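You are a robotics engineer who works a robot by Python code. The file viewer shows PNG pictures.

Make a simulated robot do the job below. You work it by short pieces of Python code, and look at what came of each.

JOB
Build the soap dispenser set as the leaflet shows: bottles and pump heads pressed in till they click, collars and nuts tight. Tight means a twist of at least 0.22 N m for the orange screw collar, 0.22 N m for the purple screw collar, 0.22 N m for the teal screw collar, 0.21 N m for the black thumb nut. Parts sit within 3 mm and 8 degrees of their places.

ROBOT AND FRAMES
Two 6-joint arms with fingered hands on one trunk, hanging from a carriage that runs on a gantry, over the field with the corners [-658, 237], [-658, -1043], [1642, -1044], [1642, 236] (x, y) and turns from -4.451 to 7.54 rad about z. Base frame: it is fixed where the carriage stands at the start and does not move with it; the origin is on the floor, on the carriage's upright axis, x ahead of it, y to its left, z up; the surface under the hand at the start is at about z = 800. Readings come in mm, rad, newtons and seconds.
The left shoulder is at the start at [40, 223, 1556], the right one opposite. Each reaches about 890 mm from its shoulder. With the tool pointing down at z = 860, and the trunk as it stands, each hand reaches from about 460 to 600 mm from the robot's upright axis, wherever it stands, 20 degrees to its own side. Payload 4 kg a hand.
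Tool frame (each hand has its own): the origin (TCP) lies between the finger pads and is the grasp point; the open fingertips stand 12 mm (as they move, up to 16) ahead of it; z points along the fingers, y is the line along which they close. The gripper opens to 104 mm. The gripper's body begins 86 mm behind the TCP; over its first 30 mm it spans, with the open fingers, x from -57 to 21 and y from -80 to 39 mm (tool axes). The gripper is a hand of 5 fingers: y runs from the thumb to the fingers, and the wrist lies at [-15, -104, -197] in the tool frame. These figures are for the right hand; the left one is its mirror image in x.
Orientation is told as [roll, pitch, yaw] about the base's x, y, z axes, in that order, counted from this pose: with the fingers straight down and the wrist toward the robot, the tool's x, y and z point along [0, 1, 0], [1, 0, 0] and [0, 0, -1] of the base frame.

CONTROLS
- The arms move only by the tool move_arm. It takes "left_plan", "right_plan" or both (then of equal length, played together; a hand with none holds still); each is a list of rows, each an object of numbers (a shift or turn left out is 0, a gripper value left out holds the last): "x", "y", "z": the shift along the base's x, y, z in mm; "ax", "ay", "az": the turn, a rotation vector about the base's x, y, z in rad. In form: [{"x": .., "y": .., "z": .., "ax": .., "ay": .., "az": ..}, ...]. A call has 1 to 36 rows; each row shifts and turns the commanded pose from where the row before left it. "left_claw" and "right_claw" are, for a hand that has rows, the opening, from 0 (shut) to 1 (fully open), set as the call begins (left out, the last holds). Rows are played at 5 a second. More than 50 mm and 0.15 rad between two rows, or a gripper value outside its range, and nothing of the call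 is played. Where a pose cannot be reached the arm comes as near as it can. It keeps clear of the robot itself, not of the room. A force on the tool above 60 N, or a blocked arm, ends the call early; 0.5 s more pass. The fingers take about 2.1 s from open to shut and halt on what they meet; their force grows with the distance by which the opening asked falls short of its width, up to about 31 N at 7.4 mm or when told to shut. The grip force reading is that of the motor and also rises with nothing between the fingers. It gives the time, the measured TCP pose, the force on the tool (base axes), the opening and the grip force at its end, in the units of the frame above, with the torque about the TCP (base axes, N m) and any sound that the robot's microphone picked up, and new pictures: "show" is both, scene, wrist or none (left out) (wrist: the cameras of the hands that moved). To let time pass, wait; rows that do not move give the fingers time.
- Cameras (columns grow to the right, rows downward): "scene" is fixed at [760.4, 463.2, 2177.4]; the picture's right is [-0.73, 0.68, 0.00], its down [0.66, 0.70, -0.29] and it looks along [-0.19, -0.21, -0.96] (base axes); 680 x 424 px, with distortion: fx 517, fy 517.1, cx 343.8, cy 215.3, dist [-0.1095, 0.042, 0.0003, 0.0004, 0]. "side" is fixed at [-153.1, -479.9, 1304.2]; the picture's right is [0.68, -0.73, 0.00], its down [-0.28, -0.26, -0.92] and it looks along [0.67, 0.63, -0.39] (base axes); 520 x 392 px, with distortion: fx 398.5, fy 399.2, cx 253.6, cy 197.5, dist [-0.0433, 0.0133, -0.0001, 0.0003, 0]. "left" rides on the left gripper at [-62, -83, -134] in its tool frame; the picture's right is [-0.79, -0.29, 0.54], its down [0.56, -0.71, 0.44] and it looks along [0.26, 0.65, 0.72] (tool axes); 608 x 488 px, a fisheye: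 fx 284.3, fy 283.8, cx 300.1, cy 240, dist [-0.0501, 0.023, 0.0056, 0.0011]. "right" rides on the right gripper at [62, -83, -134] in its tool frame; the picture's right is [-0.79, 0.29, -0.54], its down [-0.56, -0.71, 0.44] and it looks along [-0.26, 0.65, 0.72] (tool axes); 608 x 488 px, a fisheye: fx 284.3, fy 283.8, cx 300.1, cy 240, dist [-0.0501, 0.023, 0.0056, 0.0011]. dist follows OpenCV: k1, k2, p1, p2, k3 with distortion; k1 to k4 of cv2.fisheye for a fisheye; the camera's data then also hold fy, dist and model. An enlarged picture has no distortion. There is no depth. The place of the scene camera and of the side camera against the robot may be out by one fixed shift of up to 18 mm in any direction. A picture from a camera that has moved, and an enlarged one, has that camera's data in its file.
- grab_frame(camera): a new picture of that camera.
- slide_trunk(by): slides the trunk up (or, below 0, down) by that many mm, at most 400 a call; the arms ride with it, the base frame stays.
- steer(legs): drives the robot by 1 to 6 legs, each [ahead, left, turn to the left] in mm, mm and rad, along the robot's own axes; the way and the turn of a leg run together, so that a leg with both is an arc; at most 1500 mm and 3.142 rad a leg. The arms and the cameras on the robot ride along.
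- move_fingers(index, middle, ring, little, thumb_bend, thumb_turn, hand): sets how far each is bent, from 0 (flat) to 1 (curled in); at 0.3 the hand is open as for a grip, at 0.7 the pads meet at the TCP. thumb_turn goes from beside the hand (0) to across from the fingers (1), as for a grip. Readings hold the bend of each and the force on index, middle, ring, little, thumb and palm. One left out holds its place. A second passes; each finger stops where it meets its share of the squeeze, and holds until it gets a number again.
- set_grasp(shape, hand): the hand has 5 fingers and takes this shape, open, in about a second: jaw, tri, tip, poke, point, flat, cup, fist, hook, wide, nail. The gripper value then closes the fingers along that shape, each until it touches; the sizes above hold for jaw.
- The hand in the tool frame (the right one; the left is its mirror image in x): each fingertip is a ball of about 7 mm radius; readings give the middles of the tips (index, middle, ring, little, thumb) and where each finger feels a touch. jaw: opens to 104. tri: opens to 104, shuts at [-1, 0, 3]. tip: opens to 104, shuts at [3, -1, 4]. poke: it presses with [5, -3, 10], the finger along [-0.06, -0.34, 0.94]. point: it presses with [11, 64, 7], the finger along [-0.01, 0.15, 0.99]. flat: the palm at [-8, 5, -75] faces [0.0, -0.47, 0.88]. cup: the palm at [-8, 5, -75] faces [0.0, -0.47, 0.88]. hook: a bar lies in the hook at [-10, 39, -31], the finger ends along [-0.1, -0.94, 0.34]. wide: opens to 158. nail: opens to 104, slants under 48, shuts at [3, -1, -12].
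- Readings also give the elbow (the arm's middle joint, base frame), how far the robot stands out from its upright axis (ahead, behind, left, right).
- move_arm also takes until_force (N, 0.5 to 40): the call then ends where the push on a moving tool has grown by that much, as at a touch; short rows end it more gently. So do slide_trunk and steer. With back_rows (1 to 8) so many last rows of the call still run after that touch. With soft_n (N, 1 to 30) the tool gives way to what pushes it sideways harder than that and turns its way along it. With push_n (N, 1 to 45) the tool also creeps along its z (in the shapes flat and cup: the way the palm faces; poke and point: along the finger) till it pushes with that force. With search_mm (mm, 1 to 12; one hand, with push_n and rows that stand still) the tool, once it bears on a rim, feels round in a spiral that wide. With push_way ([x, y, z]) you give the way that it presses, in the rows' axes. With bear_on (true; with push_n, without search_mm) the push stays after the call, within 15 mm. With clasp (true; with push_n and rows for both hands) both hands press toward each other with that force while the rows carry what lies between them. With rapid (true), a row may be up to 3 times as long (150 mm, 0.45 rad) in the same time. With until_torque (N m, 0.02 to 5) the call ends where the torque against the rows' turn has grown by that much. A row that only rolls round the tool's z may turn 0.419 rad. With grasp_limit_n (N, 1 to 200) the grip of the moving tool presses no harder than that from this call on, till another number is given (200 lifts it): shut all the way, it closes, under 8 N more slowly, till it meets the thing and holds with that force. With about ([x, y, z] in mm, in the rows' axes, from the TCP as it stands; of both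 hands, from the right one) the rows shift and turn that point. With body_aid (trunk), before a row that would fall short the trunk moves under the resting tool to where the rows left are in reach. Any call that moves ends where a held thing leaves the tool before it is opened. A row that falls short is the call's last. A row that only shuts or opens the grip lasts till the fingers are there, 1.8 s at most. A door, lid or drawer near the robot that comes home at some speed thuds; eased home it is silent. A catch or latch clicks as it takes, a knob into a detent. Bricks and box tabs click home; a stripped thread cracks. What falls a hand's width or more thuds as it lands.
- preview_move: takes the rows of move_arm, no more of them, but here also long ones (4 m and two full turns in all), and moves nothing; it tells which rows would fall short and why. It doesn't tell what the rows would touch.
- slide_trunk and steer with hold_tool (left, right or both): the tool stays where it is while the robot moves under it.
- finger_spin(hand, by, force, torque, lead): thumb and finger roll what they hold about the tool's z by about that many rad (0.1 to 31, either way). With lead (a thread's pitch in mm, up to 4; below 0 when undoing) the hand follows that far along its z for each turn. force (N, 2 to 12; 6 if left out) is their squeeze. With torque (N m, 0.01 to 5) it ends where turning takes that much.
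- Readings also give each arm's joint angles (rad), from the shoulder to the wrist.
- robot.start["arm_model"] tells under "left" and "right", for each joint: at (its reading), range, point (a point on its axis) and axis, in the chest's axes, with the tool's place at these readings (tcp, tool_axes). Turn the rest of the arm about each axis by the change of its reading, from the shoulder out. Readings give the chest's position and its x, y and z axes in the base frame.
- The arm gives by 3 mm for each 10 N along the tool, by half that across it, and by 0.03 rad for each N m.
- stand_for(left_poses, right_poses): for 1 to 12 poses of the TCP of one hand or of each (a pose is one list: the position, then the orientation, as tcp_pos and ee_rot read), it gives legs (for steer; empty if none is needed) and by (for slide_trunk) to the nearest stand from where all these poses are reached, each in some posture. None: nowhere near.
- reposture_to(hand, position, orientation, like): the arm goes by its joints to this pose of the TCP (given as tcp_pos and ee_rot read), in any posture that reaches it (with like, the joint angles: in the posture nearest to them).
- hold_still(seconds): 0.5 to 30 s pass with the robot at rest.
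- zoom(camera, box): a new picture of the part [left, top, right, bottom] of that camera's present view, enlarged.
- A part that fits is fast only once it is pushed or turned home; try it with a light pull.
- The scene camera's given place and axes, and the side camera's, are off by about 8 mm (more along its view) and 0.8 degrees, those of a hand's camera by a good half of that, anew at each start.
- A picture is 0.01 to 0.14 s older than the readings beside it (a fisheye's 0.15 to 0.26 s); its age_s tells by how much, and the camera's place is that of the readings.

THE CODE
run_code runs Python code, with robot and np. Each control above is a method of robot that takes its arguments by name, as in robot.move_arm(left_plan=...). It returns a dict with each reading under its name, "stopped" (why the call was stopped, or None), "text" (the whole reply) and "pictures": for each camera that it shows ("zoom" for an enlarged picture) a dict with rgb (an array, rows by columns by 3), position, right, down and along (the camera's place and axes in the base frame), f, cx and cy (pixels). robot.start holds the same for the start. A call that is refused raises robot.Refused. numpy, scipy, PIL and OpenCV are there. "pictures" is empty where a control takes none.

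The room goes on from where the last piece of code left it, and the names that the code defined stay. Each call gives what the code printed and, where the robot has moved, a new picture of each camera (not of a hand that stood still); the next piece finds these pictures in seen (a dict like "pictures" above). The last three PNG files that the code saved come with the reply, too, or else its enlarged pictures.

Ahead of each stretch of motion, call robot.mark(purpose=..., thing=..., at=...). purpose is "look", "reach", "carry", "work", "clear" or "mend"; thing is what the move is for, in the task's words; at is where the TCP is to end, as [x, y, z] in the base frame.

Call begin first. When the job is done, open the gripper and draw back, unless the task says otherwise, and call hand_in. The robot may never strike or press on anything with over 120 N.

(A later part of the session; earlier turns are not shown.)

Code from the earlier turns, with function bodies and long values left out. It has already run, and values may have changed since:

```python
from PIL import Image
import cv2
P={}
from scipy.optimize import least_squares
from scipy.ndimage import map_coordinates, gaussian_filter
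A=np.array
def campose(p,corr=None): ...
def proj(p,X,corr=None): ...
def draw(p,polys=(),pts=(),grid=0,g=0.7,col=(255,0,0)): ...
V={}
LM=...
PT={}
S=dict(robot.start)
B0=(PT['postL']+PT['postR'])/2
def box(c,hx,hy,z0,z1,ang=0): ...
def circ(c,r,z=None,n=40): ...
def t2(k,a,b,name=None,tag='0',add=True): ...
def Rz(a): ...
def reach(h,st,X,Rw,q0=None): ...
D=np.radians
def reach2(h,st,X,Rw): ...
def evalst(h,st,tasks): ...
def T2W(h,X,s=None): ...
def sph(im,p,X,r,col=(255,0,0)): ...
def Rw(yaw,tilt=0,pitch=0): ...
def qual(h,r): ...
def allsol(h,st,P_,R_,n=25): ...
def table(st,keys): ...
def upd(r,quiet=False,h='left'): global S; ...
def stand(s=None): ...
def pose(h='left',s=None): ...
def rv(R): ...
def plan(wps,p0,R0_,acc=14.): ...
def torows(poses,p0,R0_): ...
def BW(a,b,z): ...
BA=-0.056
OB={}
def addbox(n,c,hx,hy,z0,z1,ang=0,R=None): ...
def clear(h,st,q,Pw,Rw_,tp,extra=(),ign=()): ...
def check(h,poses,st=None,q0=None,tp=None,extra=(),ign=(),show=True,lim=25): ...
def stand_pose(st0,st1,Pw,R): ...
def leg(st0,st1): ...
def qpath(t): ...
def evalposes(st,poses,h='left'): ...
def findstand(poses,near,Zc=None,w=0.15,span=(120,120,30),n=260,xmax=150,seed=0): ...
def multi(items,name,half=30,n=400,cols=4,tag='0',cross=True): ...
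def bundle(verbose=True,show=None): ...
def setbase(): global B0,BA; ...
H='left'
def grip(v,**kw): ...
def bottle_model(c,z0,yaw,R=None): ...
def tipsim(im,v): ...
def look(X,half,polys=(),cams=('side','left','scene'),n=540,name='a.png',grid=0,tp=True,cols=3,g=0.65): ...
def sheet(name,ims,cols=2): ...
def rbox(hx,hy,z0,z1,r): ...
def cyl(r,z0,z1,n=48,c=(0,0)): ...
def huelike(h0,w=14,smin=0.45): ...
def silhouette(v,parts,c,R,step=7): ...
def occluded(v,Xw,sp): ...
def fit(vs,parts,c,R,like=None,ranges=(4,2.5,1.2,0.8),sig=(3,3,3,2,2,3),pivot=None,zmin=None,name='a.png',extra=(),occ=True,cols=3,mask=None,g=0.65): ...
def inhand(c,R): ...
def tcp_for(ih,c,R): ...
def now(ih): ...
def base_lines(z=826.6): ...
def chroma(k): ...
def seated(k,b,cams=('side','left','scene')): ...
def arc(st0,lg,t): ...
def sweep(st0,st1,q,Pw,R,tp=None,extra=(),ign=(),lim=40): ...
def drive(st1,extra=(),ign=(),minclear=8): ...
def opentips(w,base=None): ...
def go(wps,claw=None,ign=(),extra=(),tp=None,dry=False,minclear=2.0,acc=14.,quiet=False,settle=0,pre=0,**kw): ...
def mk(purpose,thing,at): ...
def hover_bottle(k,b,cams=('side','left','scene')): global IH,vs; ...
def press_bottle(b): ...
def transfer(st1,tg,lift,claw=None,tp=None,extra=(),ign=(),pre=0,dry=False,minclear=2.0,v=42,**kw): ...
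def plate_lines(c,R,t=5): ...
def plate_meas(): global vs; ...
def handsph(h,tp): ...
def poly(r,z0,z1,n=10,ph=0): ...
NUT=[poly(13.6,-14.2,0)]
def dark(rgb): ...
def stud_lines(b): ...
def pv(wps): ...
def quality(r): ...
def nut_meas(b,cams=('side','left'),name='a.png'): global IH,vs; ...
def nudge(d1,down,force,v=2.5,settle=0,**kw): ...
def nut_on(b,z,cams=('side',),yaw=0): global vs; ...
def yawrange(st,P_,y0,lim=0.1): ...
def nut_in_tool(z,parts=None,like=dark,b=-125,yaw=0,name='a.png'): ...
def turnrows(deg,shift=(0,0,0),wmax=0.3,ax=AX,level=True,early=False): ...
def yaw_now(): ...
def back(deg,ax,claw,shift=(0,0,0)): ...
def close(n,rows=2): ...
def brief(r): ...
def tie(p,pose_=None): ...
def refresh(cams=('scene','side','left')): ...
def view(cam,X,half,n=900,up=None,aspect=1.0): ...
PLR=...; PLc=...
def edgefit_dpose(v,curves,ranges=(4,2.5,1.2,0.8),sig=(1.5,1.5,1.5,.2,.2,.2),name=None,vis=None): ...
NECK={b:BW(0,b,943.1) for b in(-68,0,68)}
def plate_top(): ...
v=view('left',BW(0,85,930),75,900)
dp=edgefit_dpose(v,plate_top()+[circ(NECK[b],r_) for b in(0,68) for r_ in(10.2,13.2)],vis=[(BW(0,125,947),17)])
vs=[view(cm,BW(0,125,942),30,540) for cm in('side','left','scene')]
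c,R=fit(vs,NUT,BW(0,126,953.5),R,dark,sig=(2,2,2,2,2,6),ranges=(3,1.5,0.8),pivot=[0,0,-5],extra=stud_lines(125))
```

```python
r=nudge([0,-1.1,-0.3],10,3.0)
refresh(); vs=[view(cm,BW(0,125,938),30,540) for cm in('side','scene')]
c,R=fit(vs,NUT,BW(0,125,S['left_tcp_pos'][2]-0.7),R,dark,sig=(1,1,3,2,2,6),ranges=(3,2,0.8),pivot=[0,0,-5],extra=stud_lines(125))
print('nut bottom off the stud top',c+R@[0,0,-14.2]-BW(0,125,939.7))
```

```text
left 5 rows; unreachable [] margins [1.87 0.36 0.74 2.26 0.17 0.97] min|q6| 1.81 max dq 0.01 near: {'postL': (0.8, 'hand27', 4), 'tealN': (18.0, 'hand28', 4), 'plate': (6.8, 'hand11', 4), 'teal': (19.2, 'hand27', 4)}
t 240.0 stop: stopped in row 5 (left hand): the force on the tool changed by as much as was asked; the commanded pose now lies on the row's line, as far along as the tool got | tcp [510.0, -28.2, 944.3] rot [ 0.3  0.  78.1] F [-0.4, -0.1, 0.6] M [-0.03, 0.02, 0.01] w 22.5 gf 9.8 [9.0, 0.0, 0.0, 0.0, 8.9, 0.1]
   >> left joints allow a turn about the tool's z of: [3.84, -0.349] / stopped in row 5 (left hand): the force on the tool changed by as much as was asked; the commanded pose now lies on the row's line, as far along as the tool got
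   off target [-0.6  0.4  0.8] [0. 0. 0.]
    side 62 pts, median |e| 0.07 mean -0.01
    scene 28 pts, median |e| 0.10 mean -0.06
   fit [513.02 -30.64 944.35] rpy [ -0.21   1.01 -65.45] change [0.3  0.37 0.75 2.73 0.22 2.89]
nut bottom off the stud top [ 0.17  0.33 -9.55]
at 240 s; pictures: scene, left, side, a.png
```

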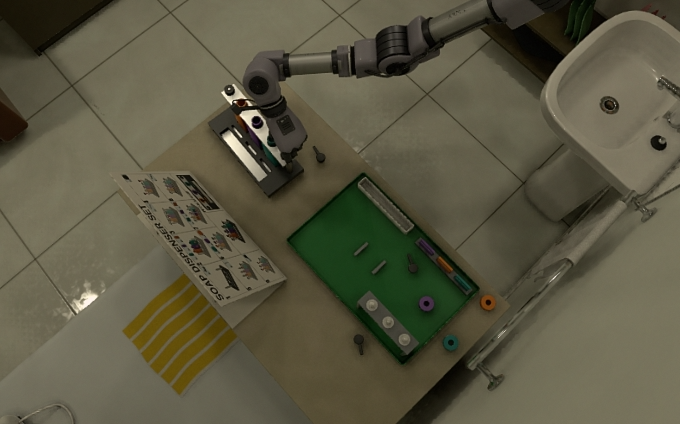

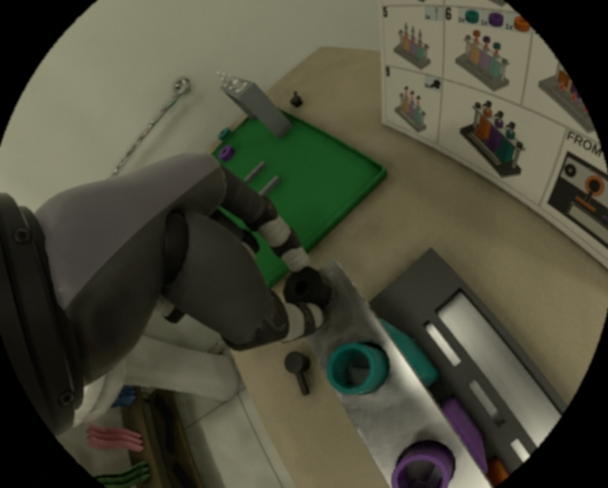

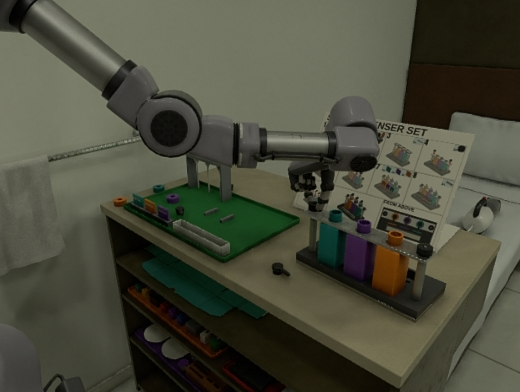

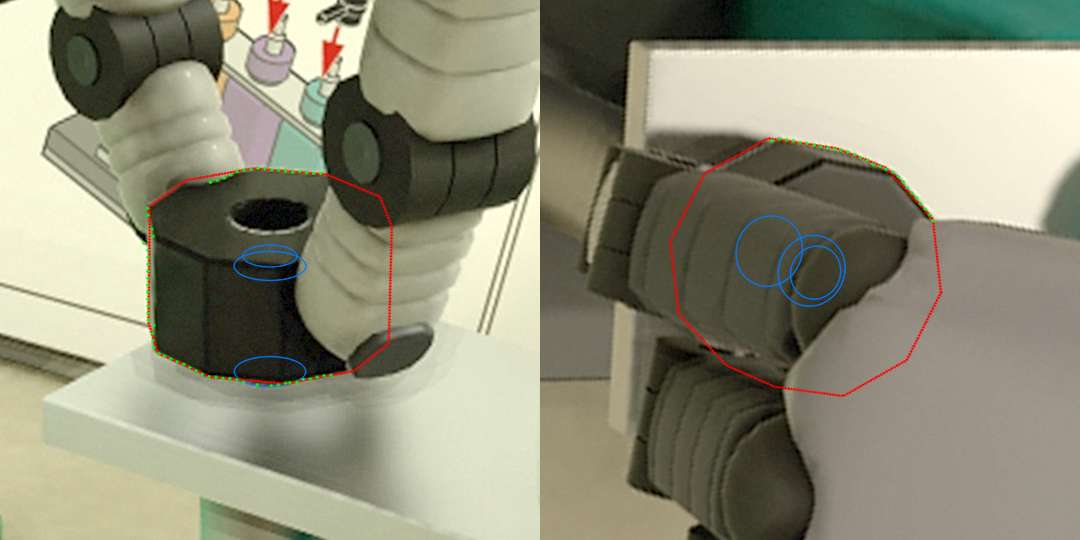

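```python
mk('work','second black thumb nut',pose()[0]-[0,0,5])
AX=A([-3.3,-0.6,0]); z=944.4
print(robot.preview_move(left_plan=turnrows(-210,ax=AX))['text'].splitlines()[0])
r=upd(robot.move_arm(left_plan=turnrows(-210,shift=[0,0,-0.73],ax=AX),until_torque=0.15),quiet=True); brief(r)
c,R=nut_on(125,z-0.7,yaw=D(-60)); z=c[2]
```

```text
every row is in reach
t 243.4 yaw -132.2 z 943.3 toolF [-1.    1.25 -3.21] Mz 0.03 w 23.2 [9.9, 0.1, 0.0, 0.0, 9.1, 0.0] |  []
    side 78 pts, median |e| 0.17 mean -0.11
   fit [512.71 -30.86 943.85] rpy [ -0.01   0.01 -58.64] change [ 0.01 -0.09  0.15  0.    0.02  1.36]
nut bottom over the plate 4.05
at 243 s; pictures: scene, left, side, a.png
```

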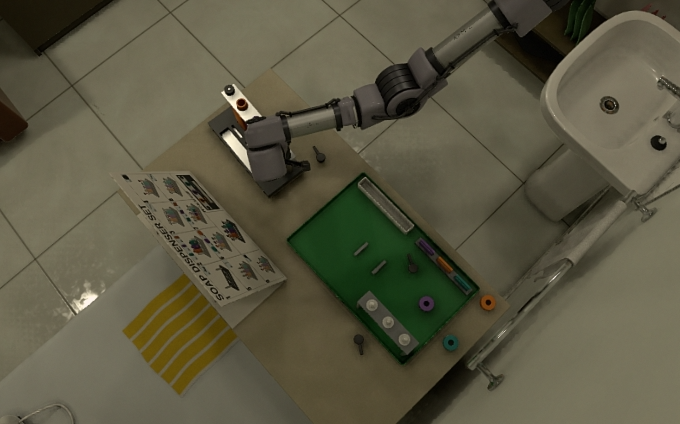

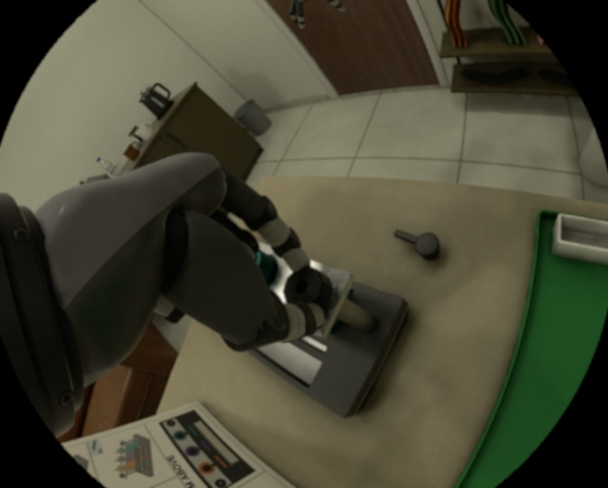

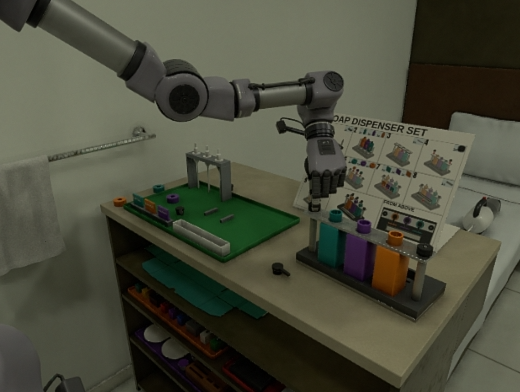

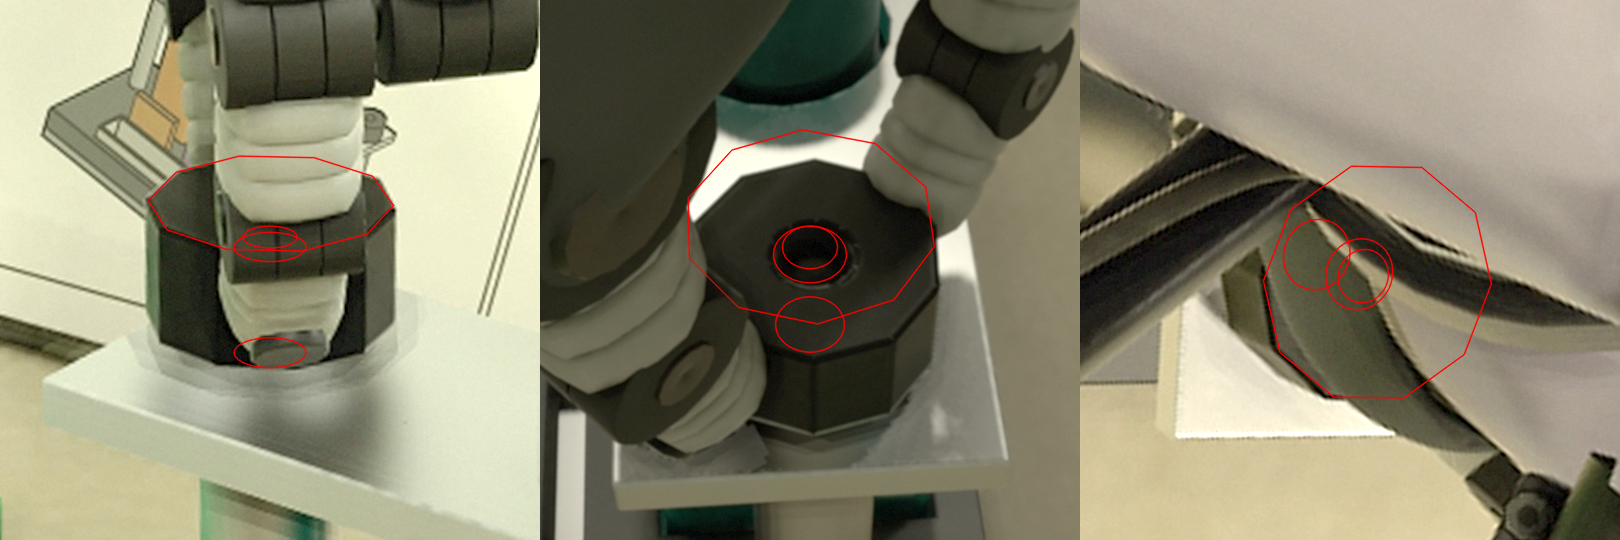

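```python
for i in range(6):
    back(78-yaw_now(),AX,0.33,shift=[0,0,0.4 if i==0 else 0])
    brief(close(6))
    r=upd(robot.move_arm(left_plan=turnrows(-210,shift=[0,0,-0.72],ax=AX),until_torque=0.1),quiet=True); brief(r)
    c,R=nut_on(125,z-0.72,yaw=D(-60)); z=c[2]
    if r['stopped'] or abs(r['left_moment'][2])>0.1 or z<939.45+0.85: break
```

```text
t 248.6 yaw 78.2 z 943.6 toolF [-0.85 -0.64 -0.61] Mz 0.04 w 25.9 [2.0, 0.0, 0.0, 0.0, 2.1, 0.0] |  []
t 251.9 yaw -131.9 z 941.8 toolF [-1.89  0.26 -2.63] Mz 0.04 w 22.8 [6.0, 0.0, 0.0, 0.1, 5.8, 0.0] |  []
    side 72 pts, median |e| 0.13 mean -0.02
   fit [512.64 -30.66 943.11] rpy [ -0.03   0.07 -66.31] change [-0.06  0.11 -0.02  0.05  0.06 -6.31]
nut bottom over the plate 3.31
t 257.2 yaw 78.1 z 942.7 toolF [-0.7   0.05 -0.6 ] Mz 0.05 w 22.2 [5.5, 0.1, 0.1, 0.0, 5.2, 0.1] |  []
t 261.0 yaw -131.7 z 941.7 toolF [ 0.27 -1.68 -2.8 ] Mz 0.04 w 21.5 [5.4, 0.0, 0.0, 0.0, 6.4, 0.1] |  []
    side 70 pts, median |e| 0.06 mean -0.00
   fit [512.73 -30.83 942.42] rpy [ -0.04   0.04 -67.12] change [ 0.03 -0.06  0.03  0.02  0.06 -7.11]
nut bottom over the plate 2.62
t 266.8 yaw 77.8 z 941.2 toolF [ 0.07  0.29 -0.2 ] Mz 0.01 w 23.3 [5.6, 0.1, 0.0, 0.0, 5.0, 0.0] |  []
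t 270.1 yaw -132.1 z 939.0 toolF [-3.23 -0.3  -0.74] Mz 0.05 w 22.6 [5.5, 0.1, 0.0, 0.0, 5.0, 0.1] |  []
    side 61 pts, median |e| 0.18 mean -0.18
   fit [512.72 -30.96 941.79] rpy [ -0.    -0.03 -53.19] change [ 0.02 -0.2   0.09 -0.03 -0.01  6.81]
nut bottom over the plate 1.99
t 275.5 yaw 77.9 z 938.6 toolF [-0.41 -0.01 -0.  ] Mz 0.03 w 23.7 [5.4, 0.0, 0.1, 0.1, 4.8, 0.0] |  []
t 278.7 yaw -132.0 z 938.3 toolF [-1.9  -1.07 -2.73] Mz 0.02 w 22.2 [5.4, 0.0, 0.1, 0.1, 6.1, 0.1] |  []
    side 54 pts, median |e| 0.06 mean 0.01
   fit [512.67 -30.34 940.66] rpy [ -0.01   0.02 -67.67] change [-0.04  0.43 -0.41  0.01  0.02 -7.67]
nut bottom over the plate 0.86
t 283.9 yaw 78.2 z 937.7 toolF [-0.57  0.22 -0.1 ] Mz -0.02 w 23.5 [4.8, 0.0, 0.0, 0.1, 5.1, 0.0] |  []
t 287.2 yaw -132.0 z 937.5 toolF [-2.83 -0.65 -2.64] Mz 0.0 w 22.2 [5.1, 0.0, 0.0, 0.0, 6.4, 0.0] |  []
    side 51 pts, median |e| 0.21 mean -0.21
   fit [512.69 -30.79 940.33] rpy [ -0.01  -0.   -57.35] change [-0.02 -0.02  0.39 -0.01  0.01  2.65]
nut bottom over the plate 0.53
t 292.8 yaw 78.2 z 937.2 toolF [0.68 1.29 0.11] Mz 0.0 w 21.6 [5.7, 0.0, 0.0, 0.0, 4.3, 0.1] |  []
t 296.1 yaw -132.2 z 936.0 toolF [-0.9  -1.45 -2.22] Mz 0.04 w 23.0 [5.7, 0.0, 0.0, 0.1, 6.6, 0.1] |  []
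    side 52 pts, median |e| 0.22 mean -0.20
   fit [512.72 -31.01 939.75] rpy [ -0.02  -0.02 -55.76] change [ 0.02 -0.25  0.14 -0.03  0.01  4.24]
nut bottom over the plate -0.05
at 296 s; pictures: scene, left, side, a.png
```

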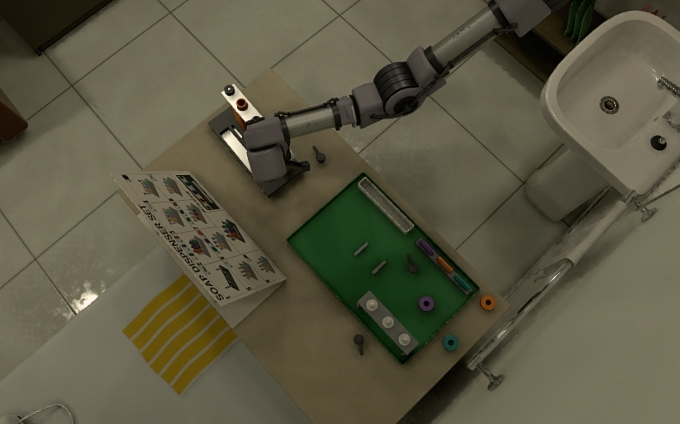

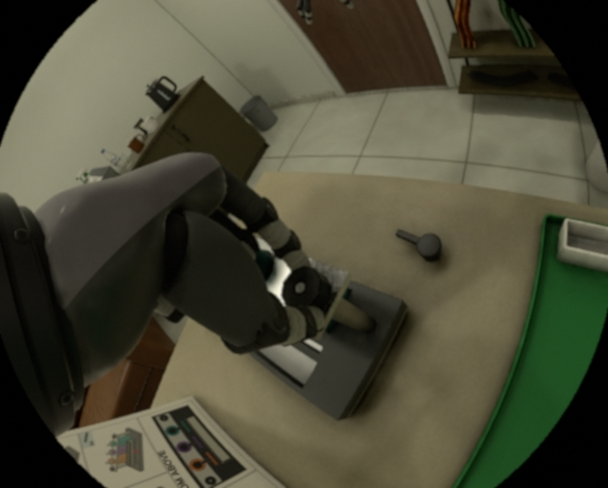

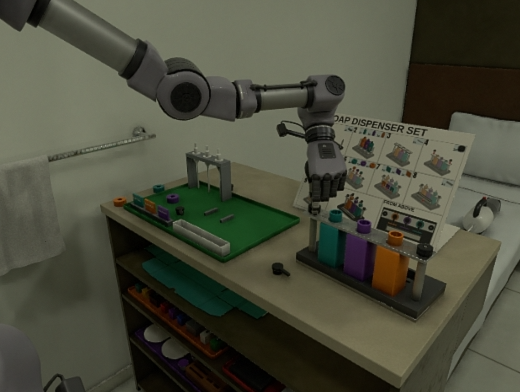

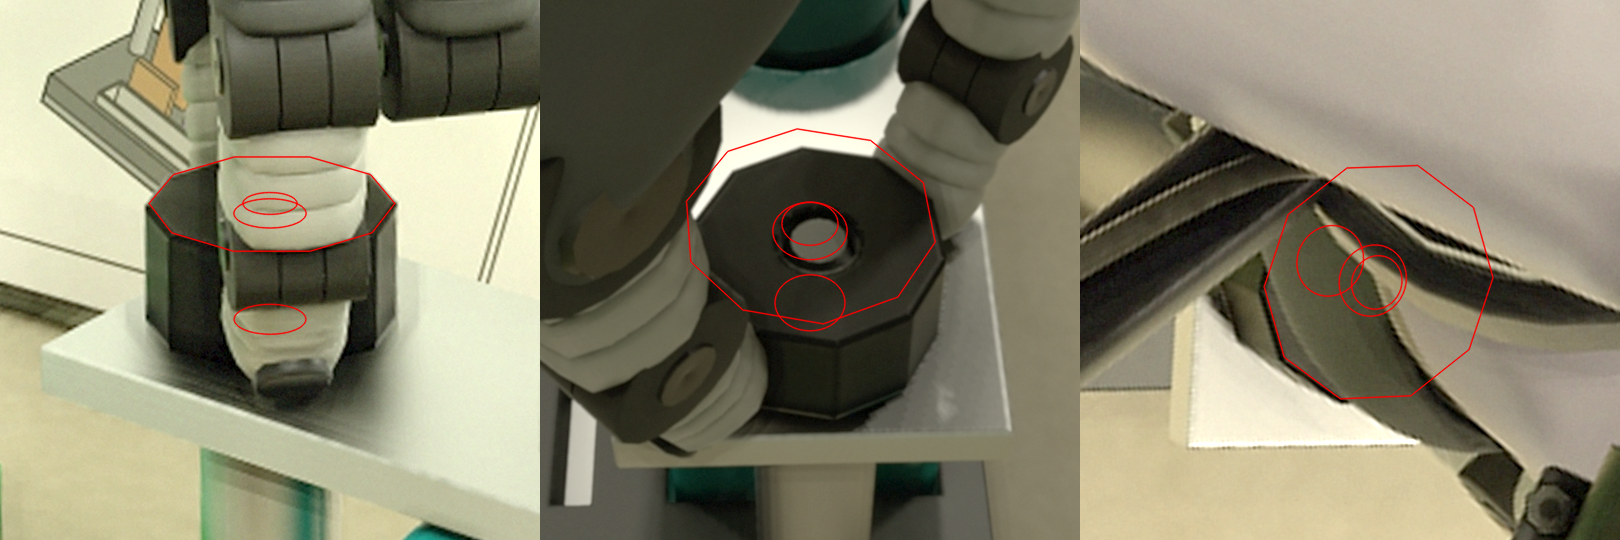

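```python
back(180,AX,0.33,shift=[0,0,2.6])
brief(close(20,rows=5))
r=upd(robot.move_arm(left_plan=turnrows(-176,shift=[0,0,-0.2],ax=AX,wmax=0.1),until_torque=0.27),quiet=True); brief(r)
brief(upd(robot.hold_still(seconds=0.5),quiet=True))
c,R=nut_on(125,939.5,yaw=D(-60))
```

```text
t 301.6 yaw 48.2 z 937.7 toolF [-3.09  0.89 -0.03] Mz 0.01 w 22.2 [17.5, 0.0, 0.0, 0.1, 16.6, 0.1] |  []
t 307.0 yaw -45.7 z 937.6 toolF [-3.5  -2.72  0.58] Mz 0.28 w 21.5 [14.4, 0.1, 0.0, 0.1, 20.9, 0.0] | stopped in row 18 (left hand): the torque grew by the amount asked; th []
t 307.6 yaw -45.7 z 937.6 toolF [-3.29 -3.08  0.57] Mz 0.27 w 21.5 [14.5, 0.0, 0.0, 0.1, 20.6, 0.1] |  []
    side 39 pts, median |e| 0.06 mean -0.01
   fit [512.72 -31.87 940.33] rpy [ -0.02  -0.01 -49.66] change [ 0.01 -1.1   0.83 -0.01  0.01 10.34]
nut bottom over the plate 0.53
at 308 s; pictures: scene, left, side, a.png
```

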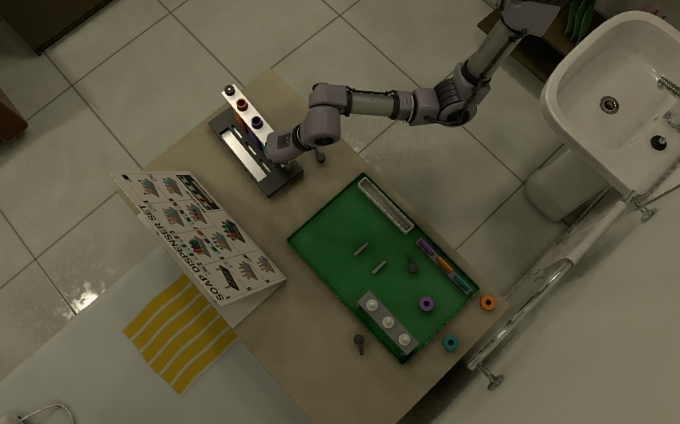

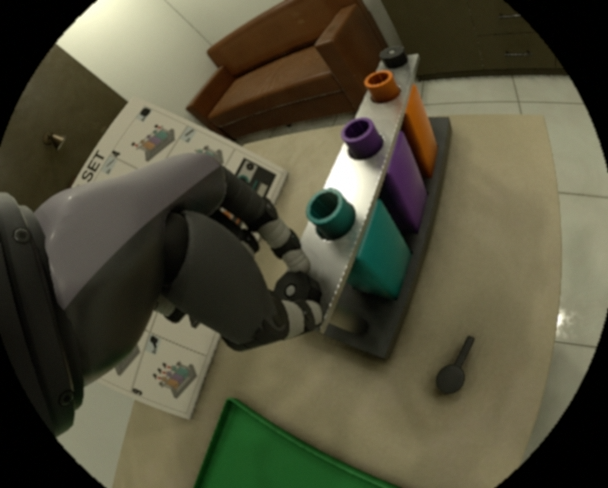

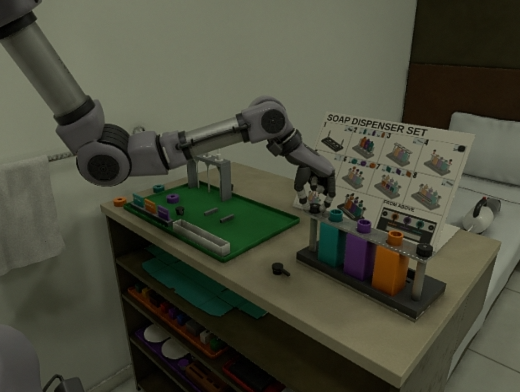

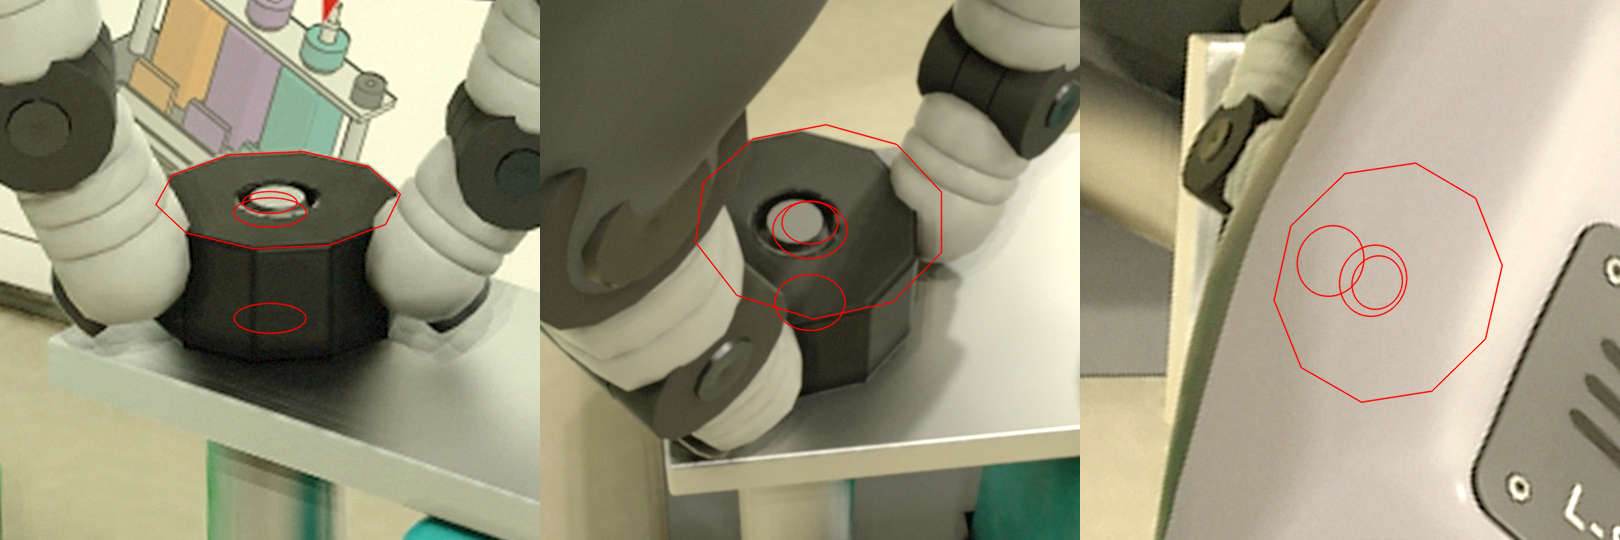

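```python
Rt=pose()[1]; d=Rt@A([-0.9,-0.9,0])
r=upd(robot.move_arm(left_plan=turnrows(-4,shift=d,ax=AX,wmax=0.035)+[{},{},{}]),quiet=True); brief(r)
grip(0.30)
addbox('nutL',BW(0,125,0),13,13,925,939.6,BA)
refresh()
LM['postL']=BW(0,125,939.7);LM['postR']=BW(0,-125,939.7)
for k,(a,b) in {'bc1':(-32.6,145),'bc2':(92.1,145),'bc3':(92.1,-145),'bc4':(-32.6,-145)}.items(): LM[k]=BW(a,b,826.6)
multi([('side',k) for k in('postL','postR','bc1','bc3','bc4')]+[('scene',k) for k in('postR','bc2','bc3')],'a.png',half=20,tag='3')
```

```text
t 308.8 yaw -49.7 z 936.7 toolF [ 0.76 -0.14  0.8 ] Mz 0.03 w 8.2 [0.0, 0.0, 0.0, 0.1, 0.0, 0.1] | stopped in row 5 (left hand): the held thing left the tool; the comman []
t 310.1 stop: None | tcp [512.1, -30.7, 936.4] rot [  0.2  -0.2 -49.6] F [-0.5, -0.9, 0.2] M [0.0, 0.0, 0.02] w 30.5 gf 0.0 [0.1, 0.1, 0.1, 0.0, 0.0, 0.0]
   >> left joints allow a turn about the tool's z of: [1.571, -2.618]
   tips [[-8.9, 22.2, 3.6], [9.6, -3.5, -47.6], [26.0, -7.1, -55.3], [42.7, -9.8, -61.3], [-0.5, -23.1, 2.7]]
at 310 s; pictures: scene, left, side, a.png
```

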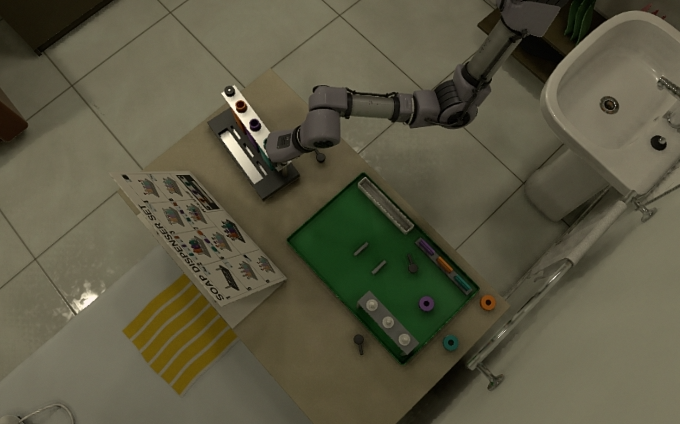

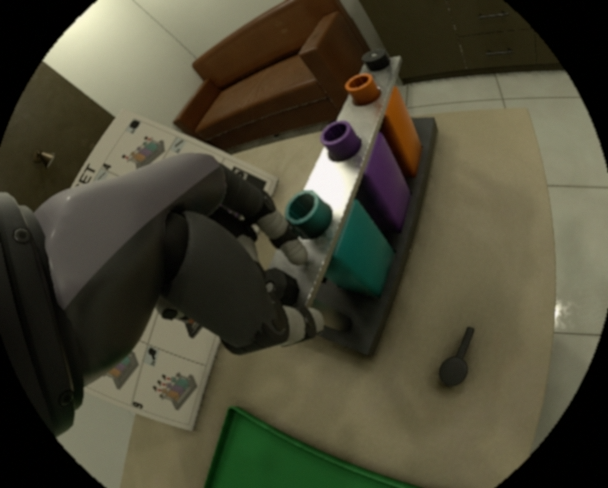

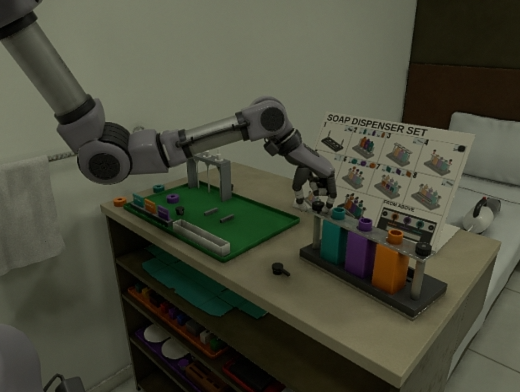

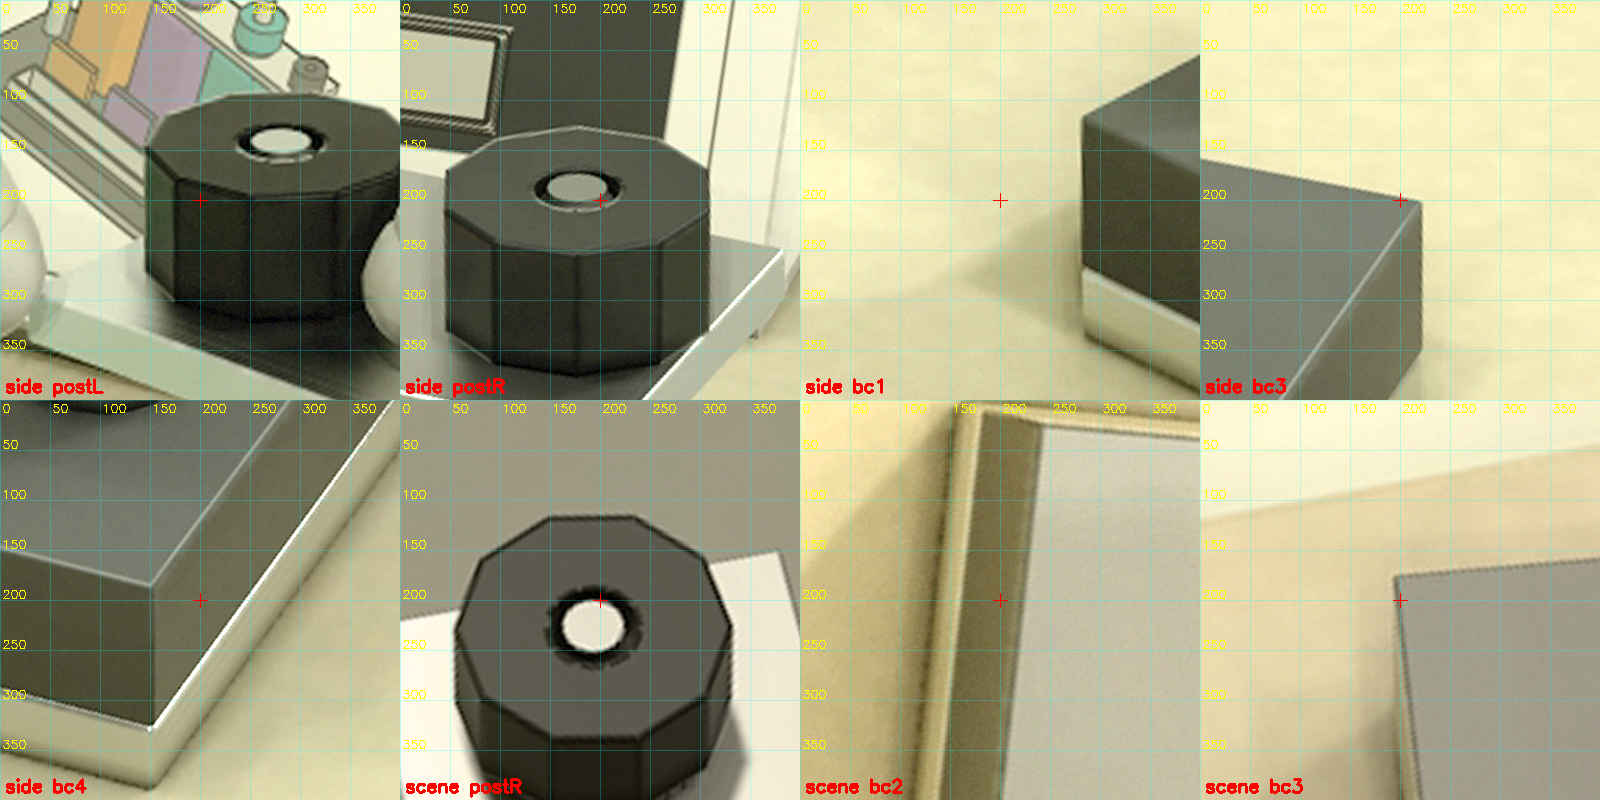

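```python
LOC={k:np.r_[(Rz(-BA)@(PT[k]-B0))[:2],PT[k][2]] for k in('postL','postR','bc1','bc2','bc3','bc4')}; print(LOC)
BOLD=(B0.copy(),BA)
def rebase(obs):
    global B0,BA,PLc,PLR
    def f(x):
        r=[]
        for v,k,uv in obs:
            X_=Rz(x[2])@(LOC[k] if isinstance(k,str) else A(k,float))+[x[0],x[1],0]; r.append((proj(v,X_)-uv)*v['mmpp'])
        return np.concatenate(r)
    s=least_squares(f,[B0[0],B0[1],BA]); print('residuals',f(s.x)); movebase(s.x)
def movebase(x):
    global B0,BA,PLc,PLR
    Rd=Rz(x[2]-BA); old=A([B0[0],B0[1],0]); new=A([x[0],x[1],0]); T=lambda p: Rd@(p-old)+new
    for n in BASEOB():
        c_,h_,R_=OB[n]; OB[n]=(T(c_),h_,Rd@R_)
    PLc,PLR=T(PLc),Rd@PLR
    for b in NECK: NECK[b]=T(NECK[b])
    print('base moved by',new-old,np.degrees(x[2]-BA)); B0=A([x[0],x[1],B0[2]]); BA=float(x[2]); print('now',B0,np.degrees(BA),'since the start',B0-BOLD[0],np.degrees(BA-BOLD[1]))
ONBASE=['base','postL','postR','orange','orangeN','purple','purpleN','teal','tealN','plate','nutR','nutL']
BASEOB=lambda: ONBASE
rebase([(V[('3',c_,k)],k,A(uv,float)) for c_,k,uv in [('side','postL',(281,141)),('side','postR',(177,188)),('side','bc1',(283,116)),('side','bc3',(221,203)),('side','bc4',(151,186)),('scene','postR',(193,226)),('scene','bc2',(243,24)),('scene','bc3',(195,177))]])
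vs=look(BW(20,0,880),150,base_lines()+plate_top()+[circ(NECK[b],13.2) for b in NECK],cams=('side','scene'),n=800)
```

```text
{'postL': array([ -0.01, 125.07, 939.69]), 'postR': array([   0.02, -125.05,  939.71]), 'bc1': array([-32.77, 144.57, 826.6 ]), 'bc2': array([ 91.76, 144.83, 826.58]), 'bc3': array([  92.14, -144.9 ,  826.64]), 'bc4': array([ -32.66, -144.98,  826.63])}
residuals [-0.   -0.14 -0.04  0.03  0.03  0.07  0.31 -0.02  0.09  0.19  0.1   0.11 -0.24 -0.02 -0.01  0.06]
base moved by [9.37 2.28 0.  ] -3.5722774118578413
now [ 514.99 -153.29  919.14] -6.819726811638276 since the start [9.37 2.28 0.  ] -3.5722774118578413
at 310 s; pictures: a.png
```

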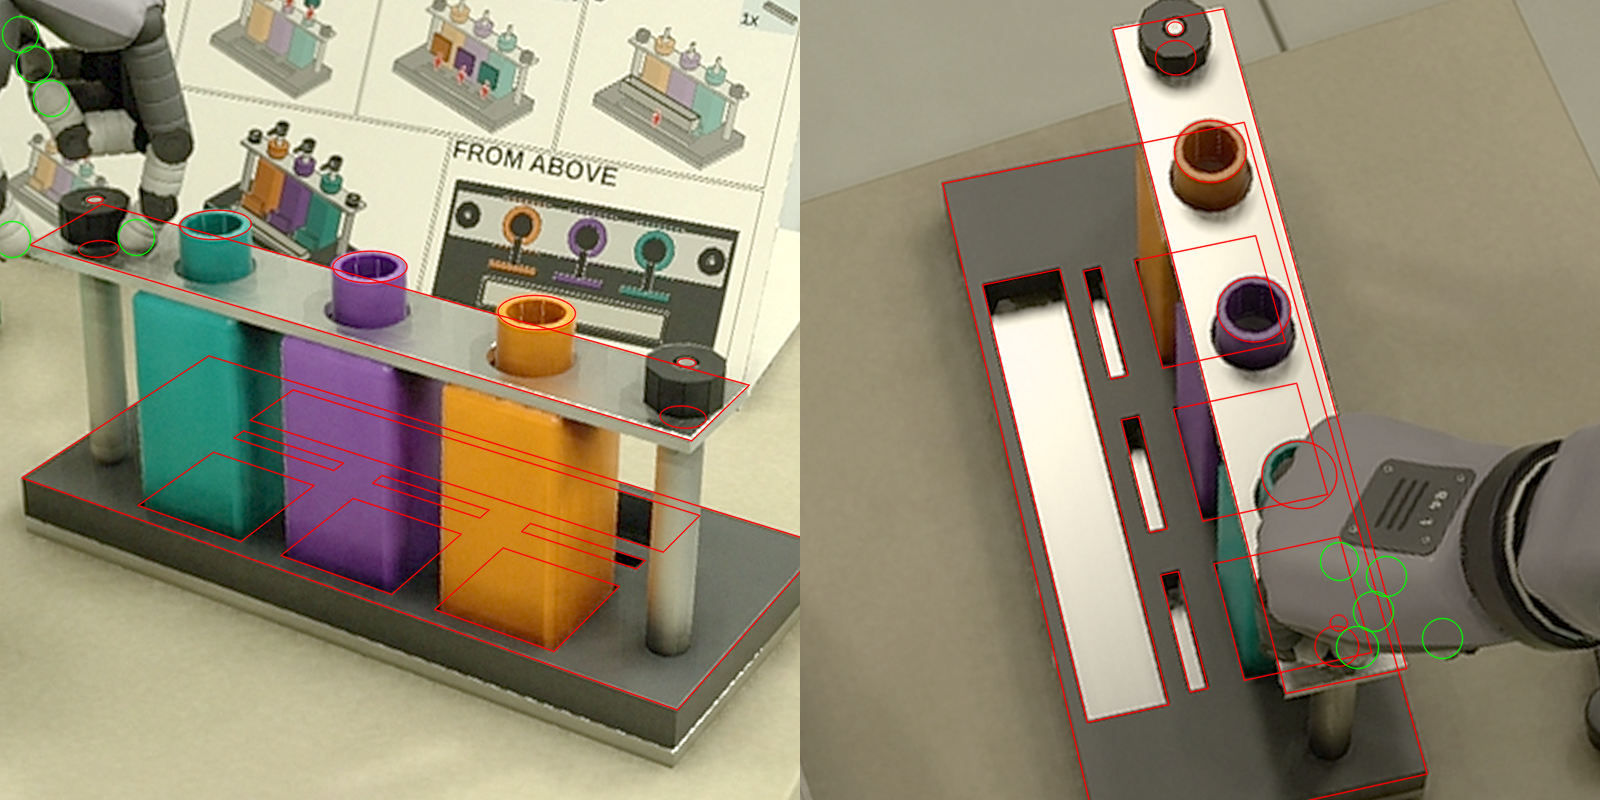

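```python
t2('pu1',(196,211),(171,179),'fl1');t2('pu1',(196,50),(180,200));t2('pu2',(196,211),(166,175),'fl2');t2('pu2',(196,48),(165,196));t2('pu3',(198,211),(169,176),'fl3');t2('pu3',(198,49),(164,197))
def lathe_lines(c,prof,v):
    C=campose(v)[0]; d=A(c)-C; n=A([d[1],-d[0],0]); n/=np.linalg.norm(n)
    return [[A(c)+sg*r_*n+[0,0,z_] for r_,z_ in prof] for sg in(1,-1)]
PROF=[(3,34),(4,33),(4,19.5),(6.6,17),(6.6,0),(13.3,0),(13.3,-2),(8.7,-2),(8.7,-19),(2.3,-30),(2.3,-112),(0,-113)]
v=P['side_pumps']; v['cam']='side'
Image.fromarray(cv2.resize(draw(v,sum([lathe_lines(PT[k],PROF,v) for k in('fl1','fl2','fl3')],[])),None,fx=2.4,fy=2.4,interpolation=cv2.INTER_CUBIC)).save('a.png')
yp=15
pl=[(A([615,y,z]),Rw(yp)) for y in(395,505) for z in(944,1085)]
SF=findstand(pl,(-60,30,D(-20),1400),w=0.1,n=160)
pl=[(BW(0,b,z),Rw(-15)) for b in(-68,68) for z in(958,1090)]
SB=findstand(pl,(-120,0,D(-45),1400),w=0.05,n=160)
```

```text
fl1 [614.69 395.39 930.86] [0.13, 0.13]
pu1 [614.51 395.22 964.57] [0.15, 0.15]
fl2 [614.75 450.26 930.55] [0.13, 0.13]
pu2 [614.7  450.46 964.54] [0.28, 0.28]
fl3 [614.71 505.29 930.81] [0.18, 0.18]
pu3 [614.48 504.9  964.62] [0.11, 0.11]
stand [ -60.   28.  -15. 1400.] [0.6  0.55 0.49 0.42]
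stand [-256.  -47.  -46. 1400.] [0.59 0.57 0.6  0.55]
at 310 s; pictures: a.png
```

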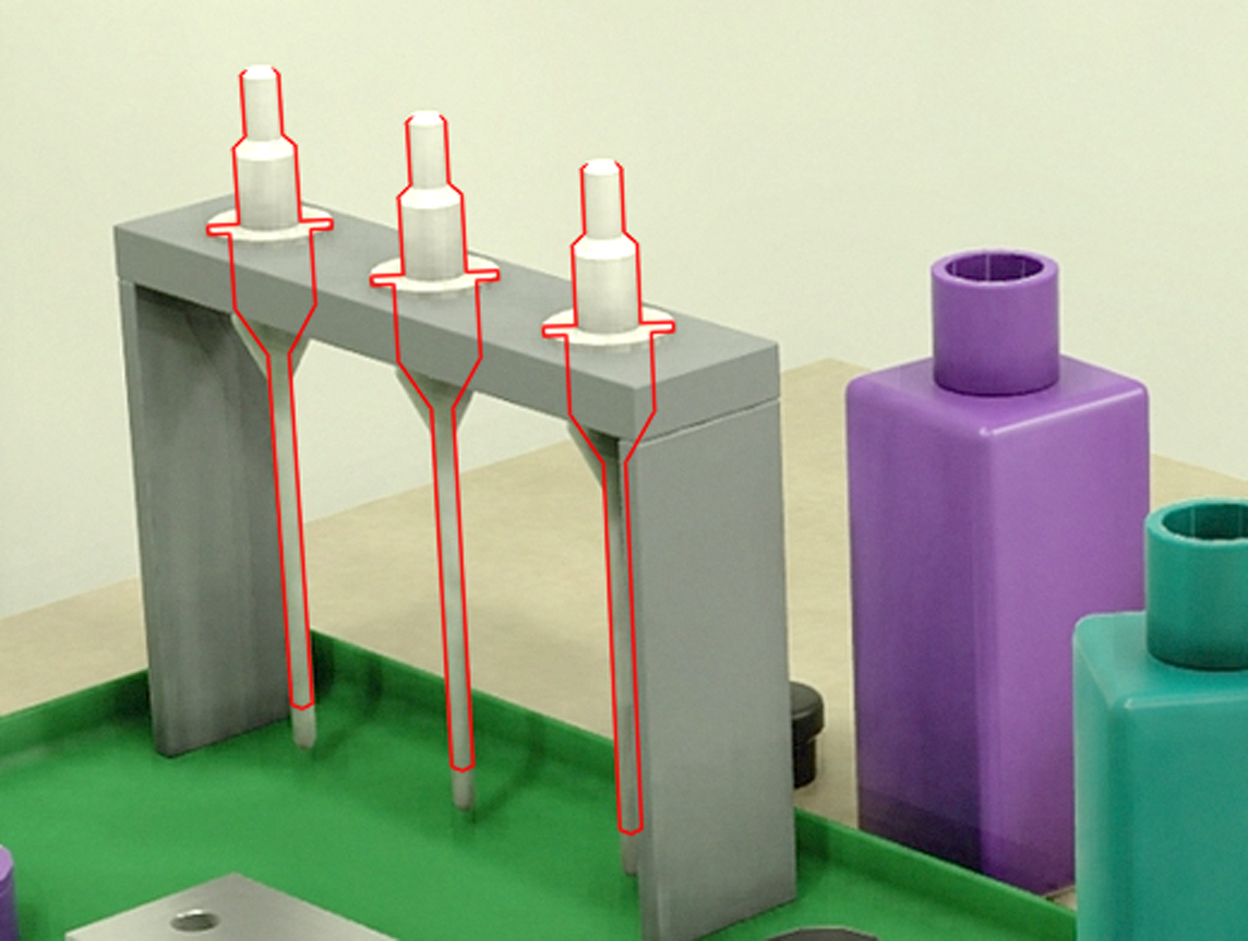

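```python
import inspect
print(pose(), stand())
```

```text
(array([512.1, -30.7, 936.4]), array([[ 0.76,  0.65,  0.01],
       [ 0.65, -0.76, -0.  ],
       [ 0.  ,  0.  , -1.  ]])) (-145.6, 59.5, np.float64(-0.6882977393701373), 1399.7)
at 310 s; pictures: none, as the robot has not moved
```

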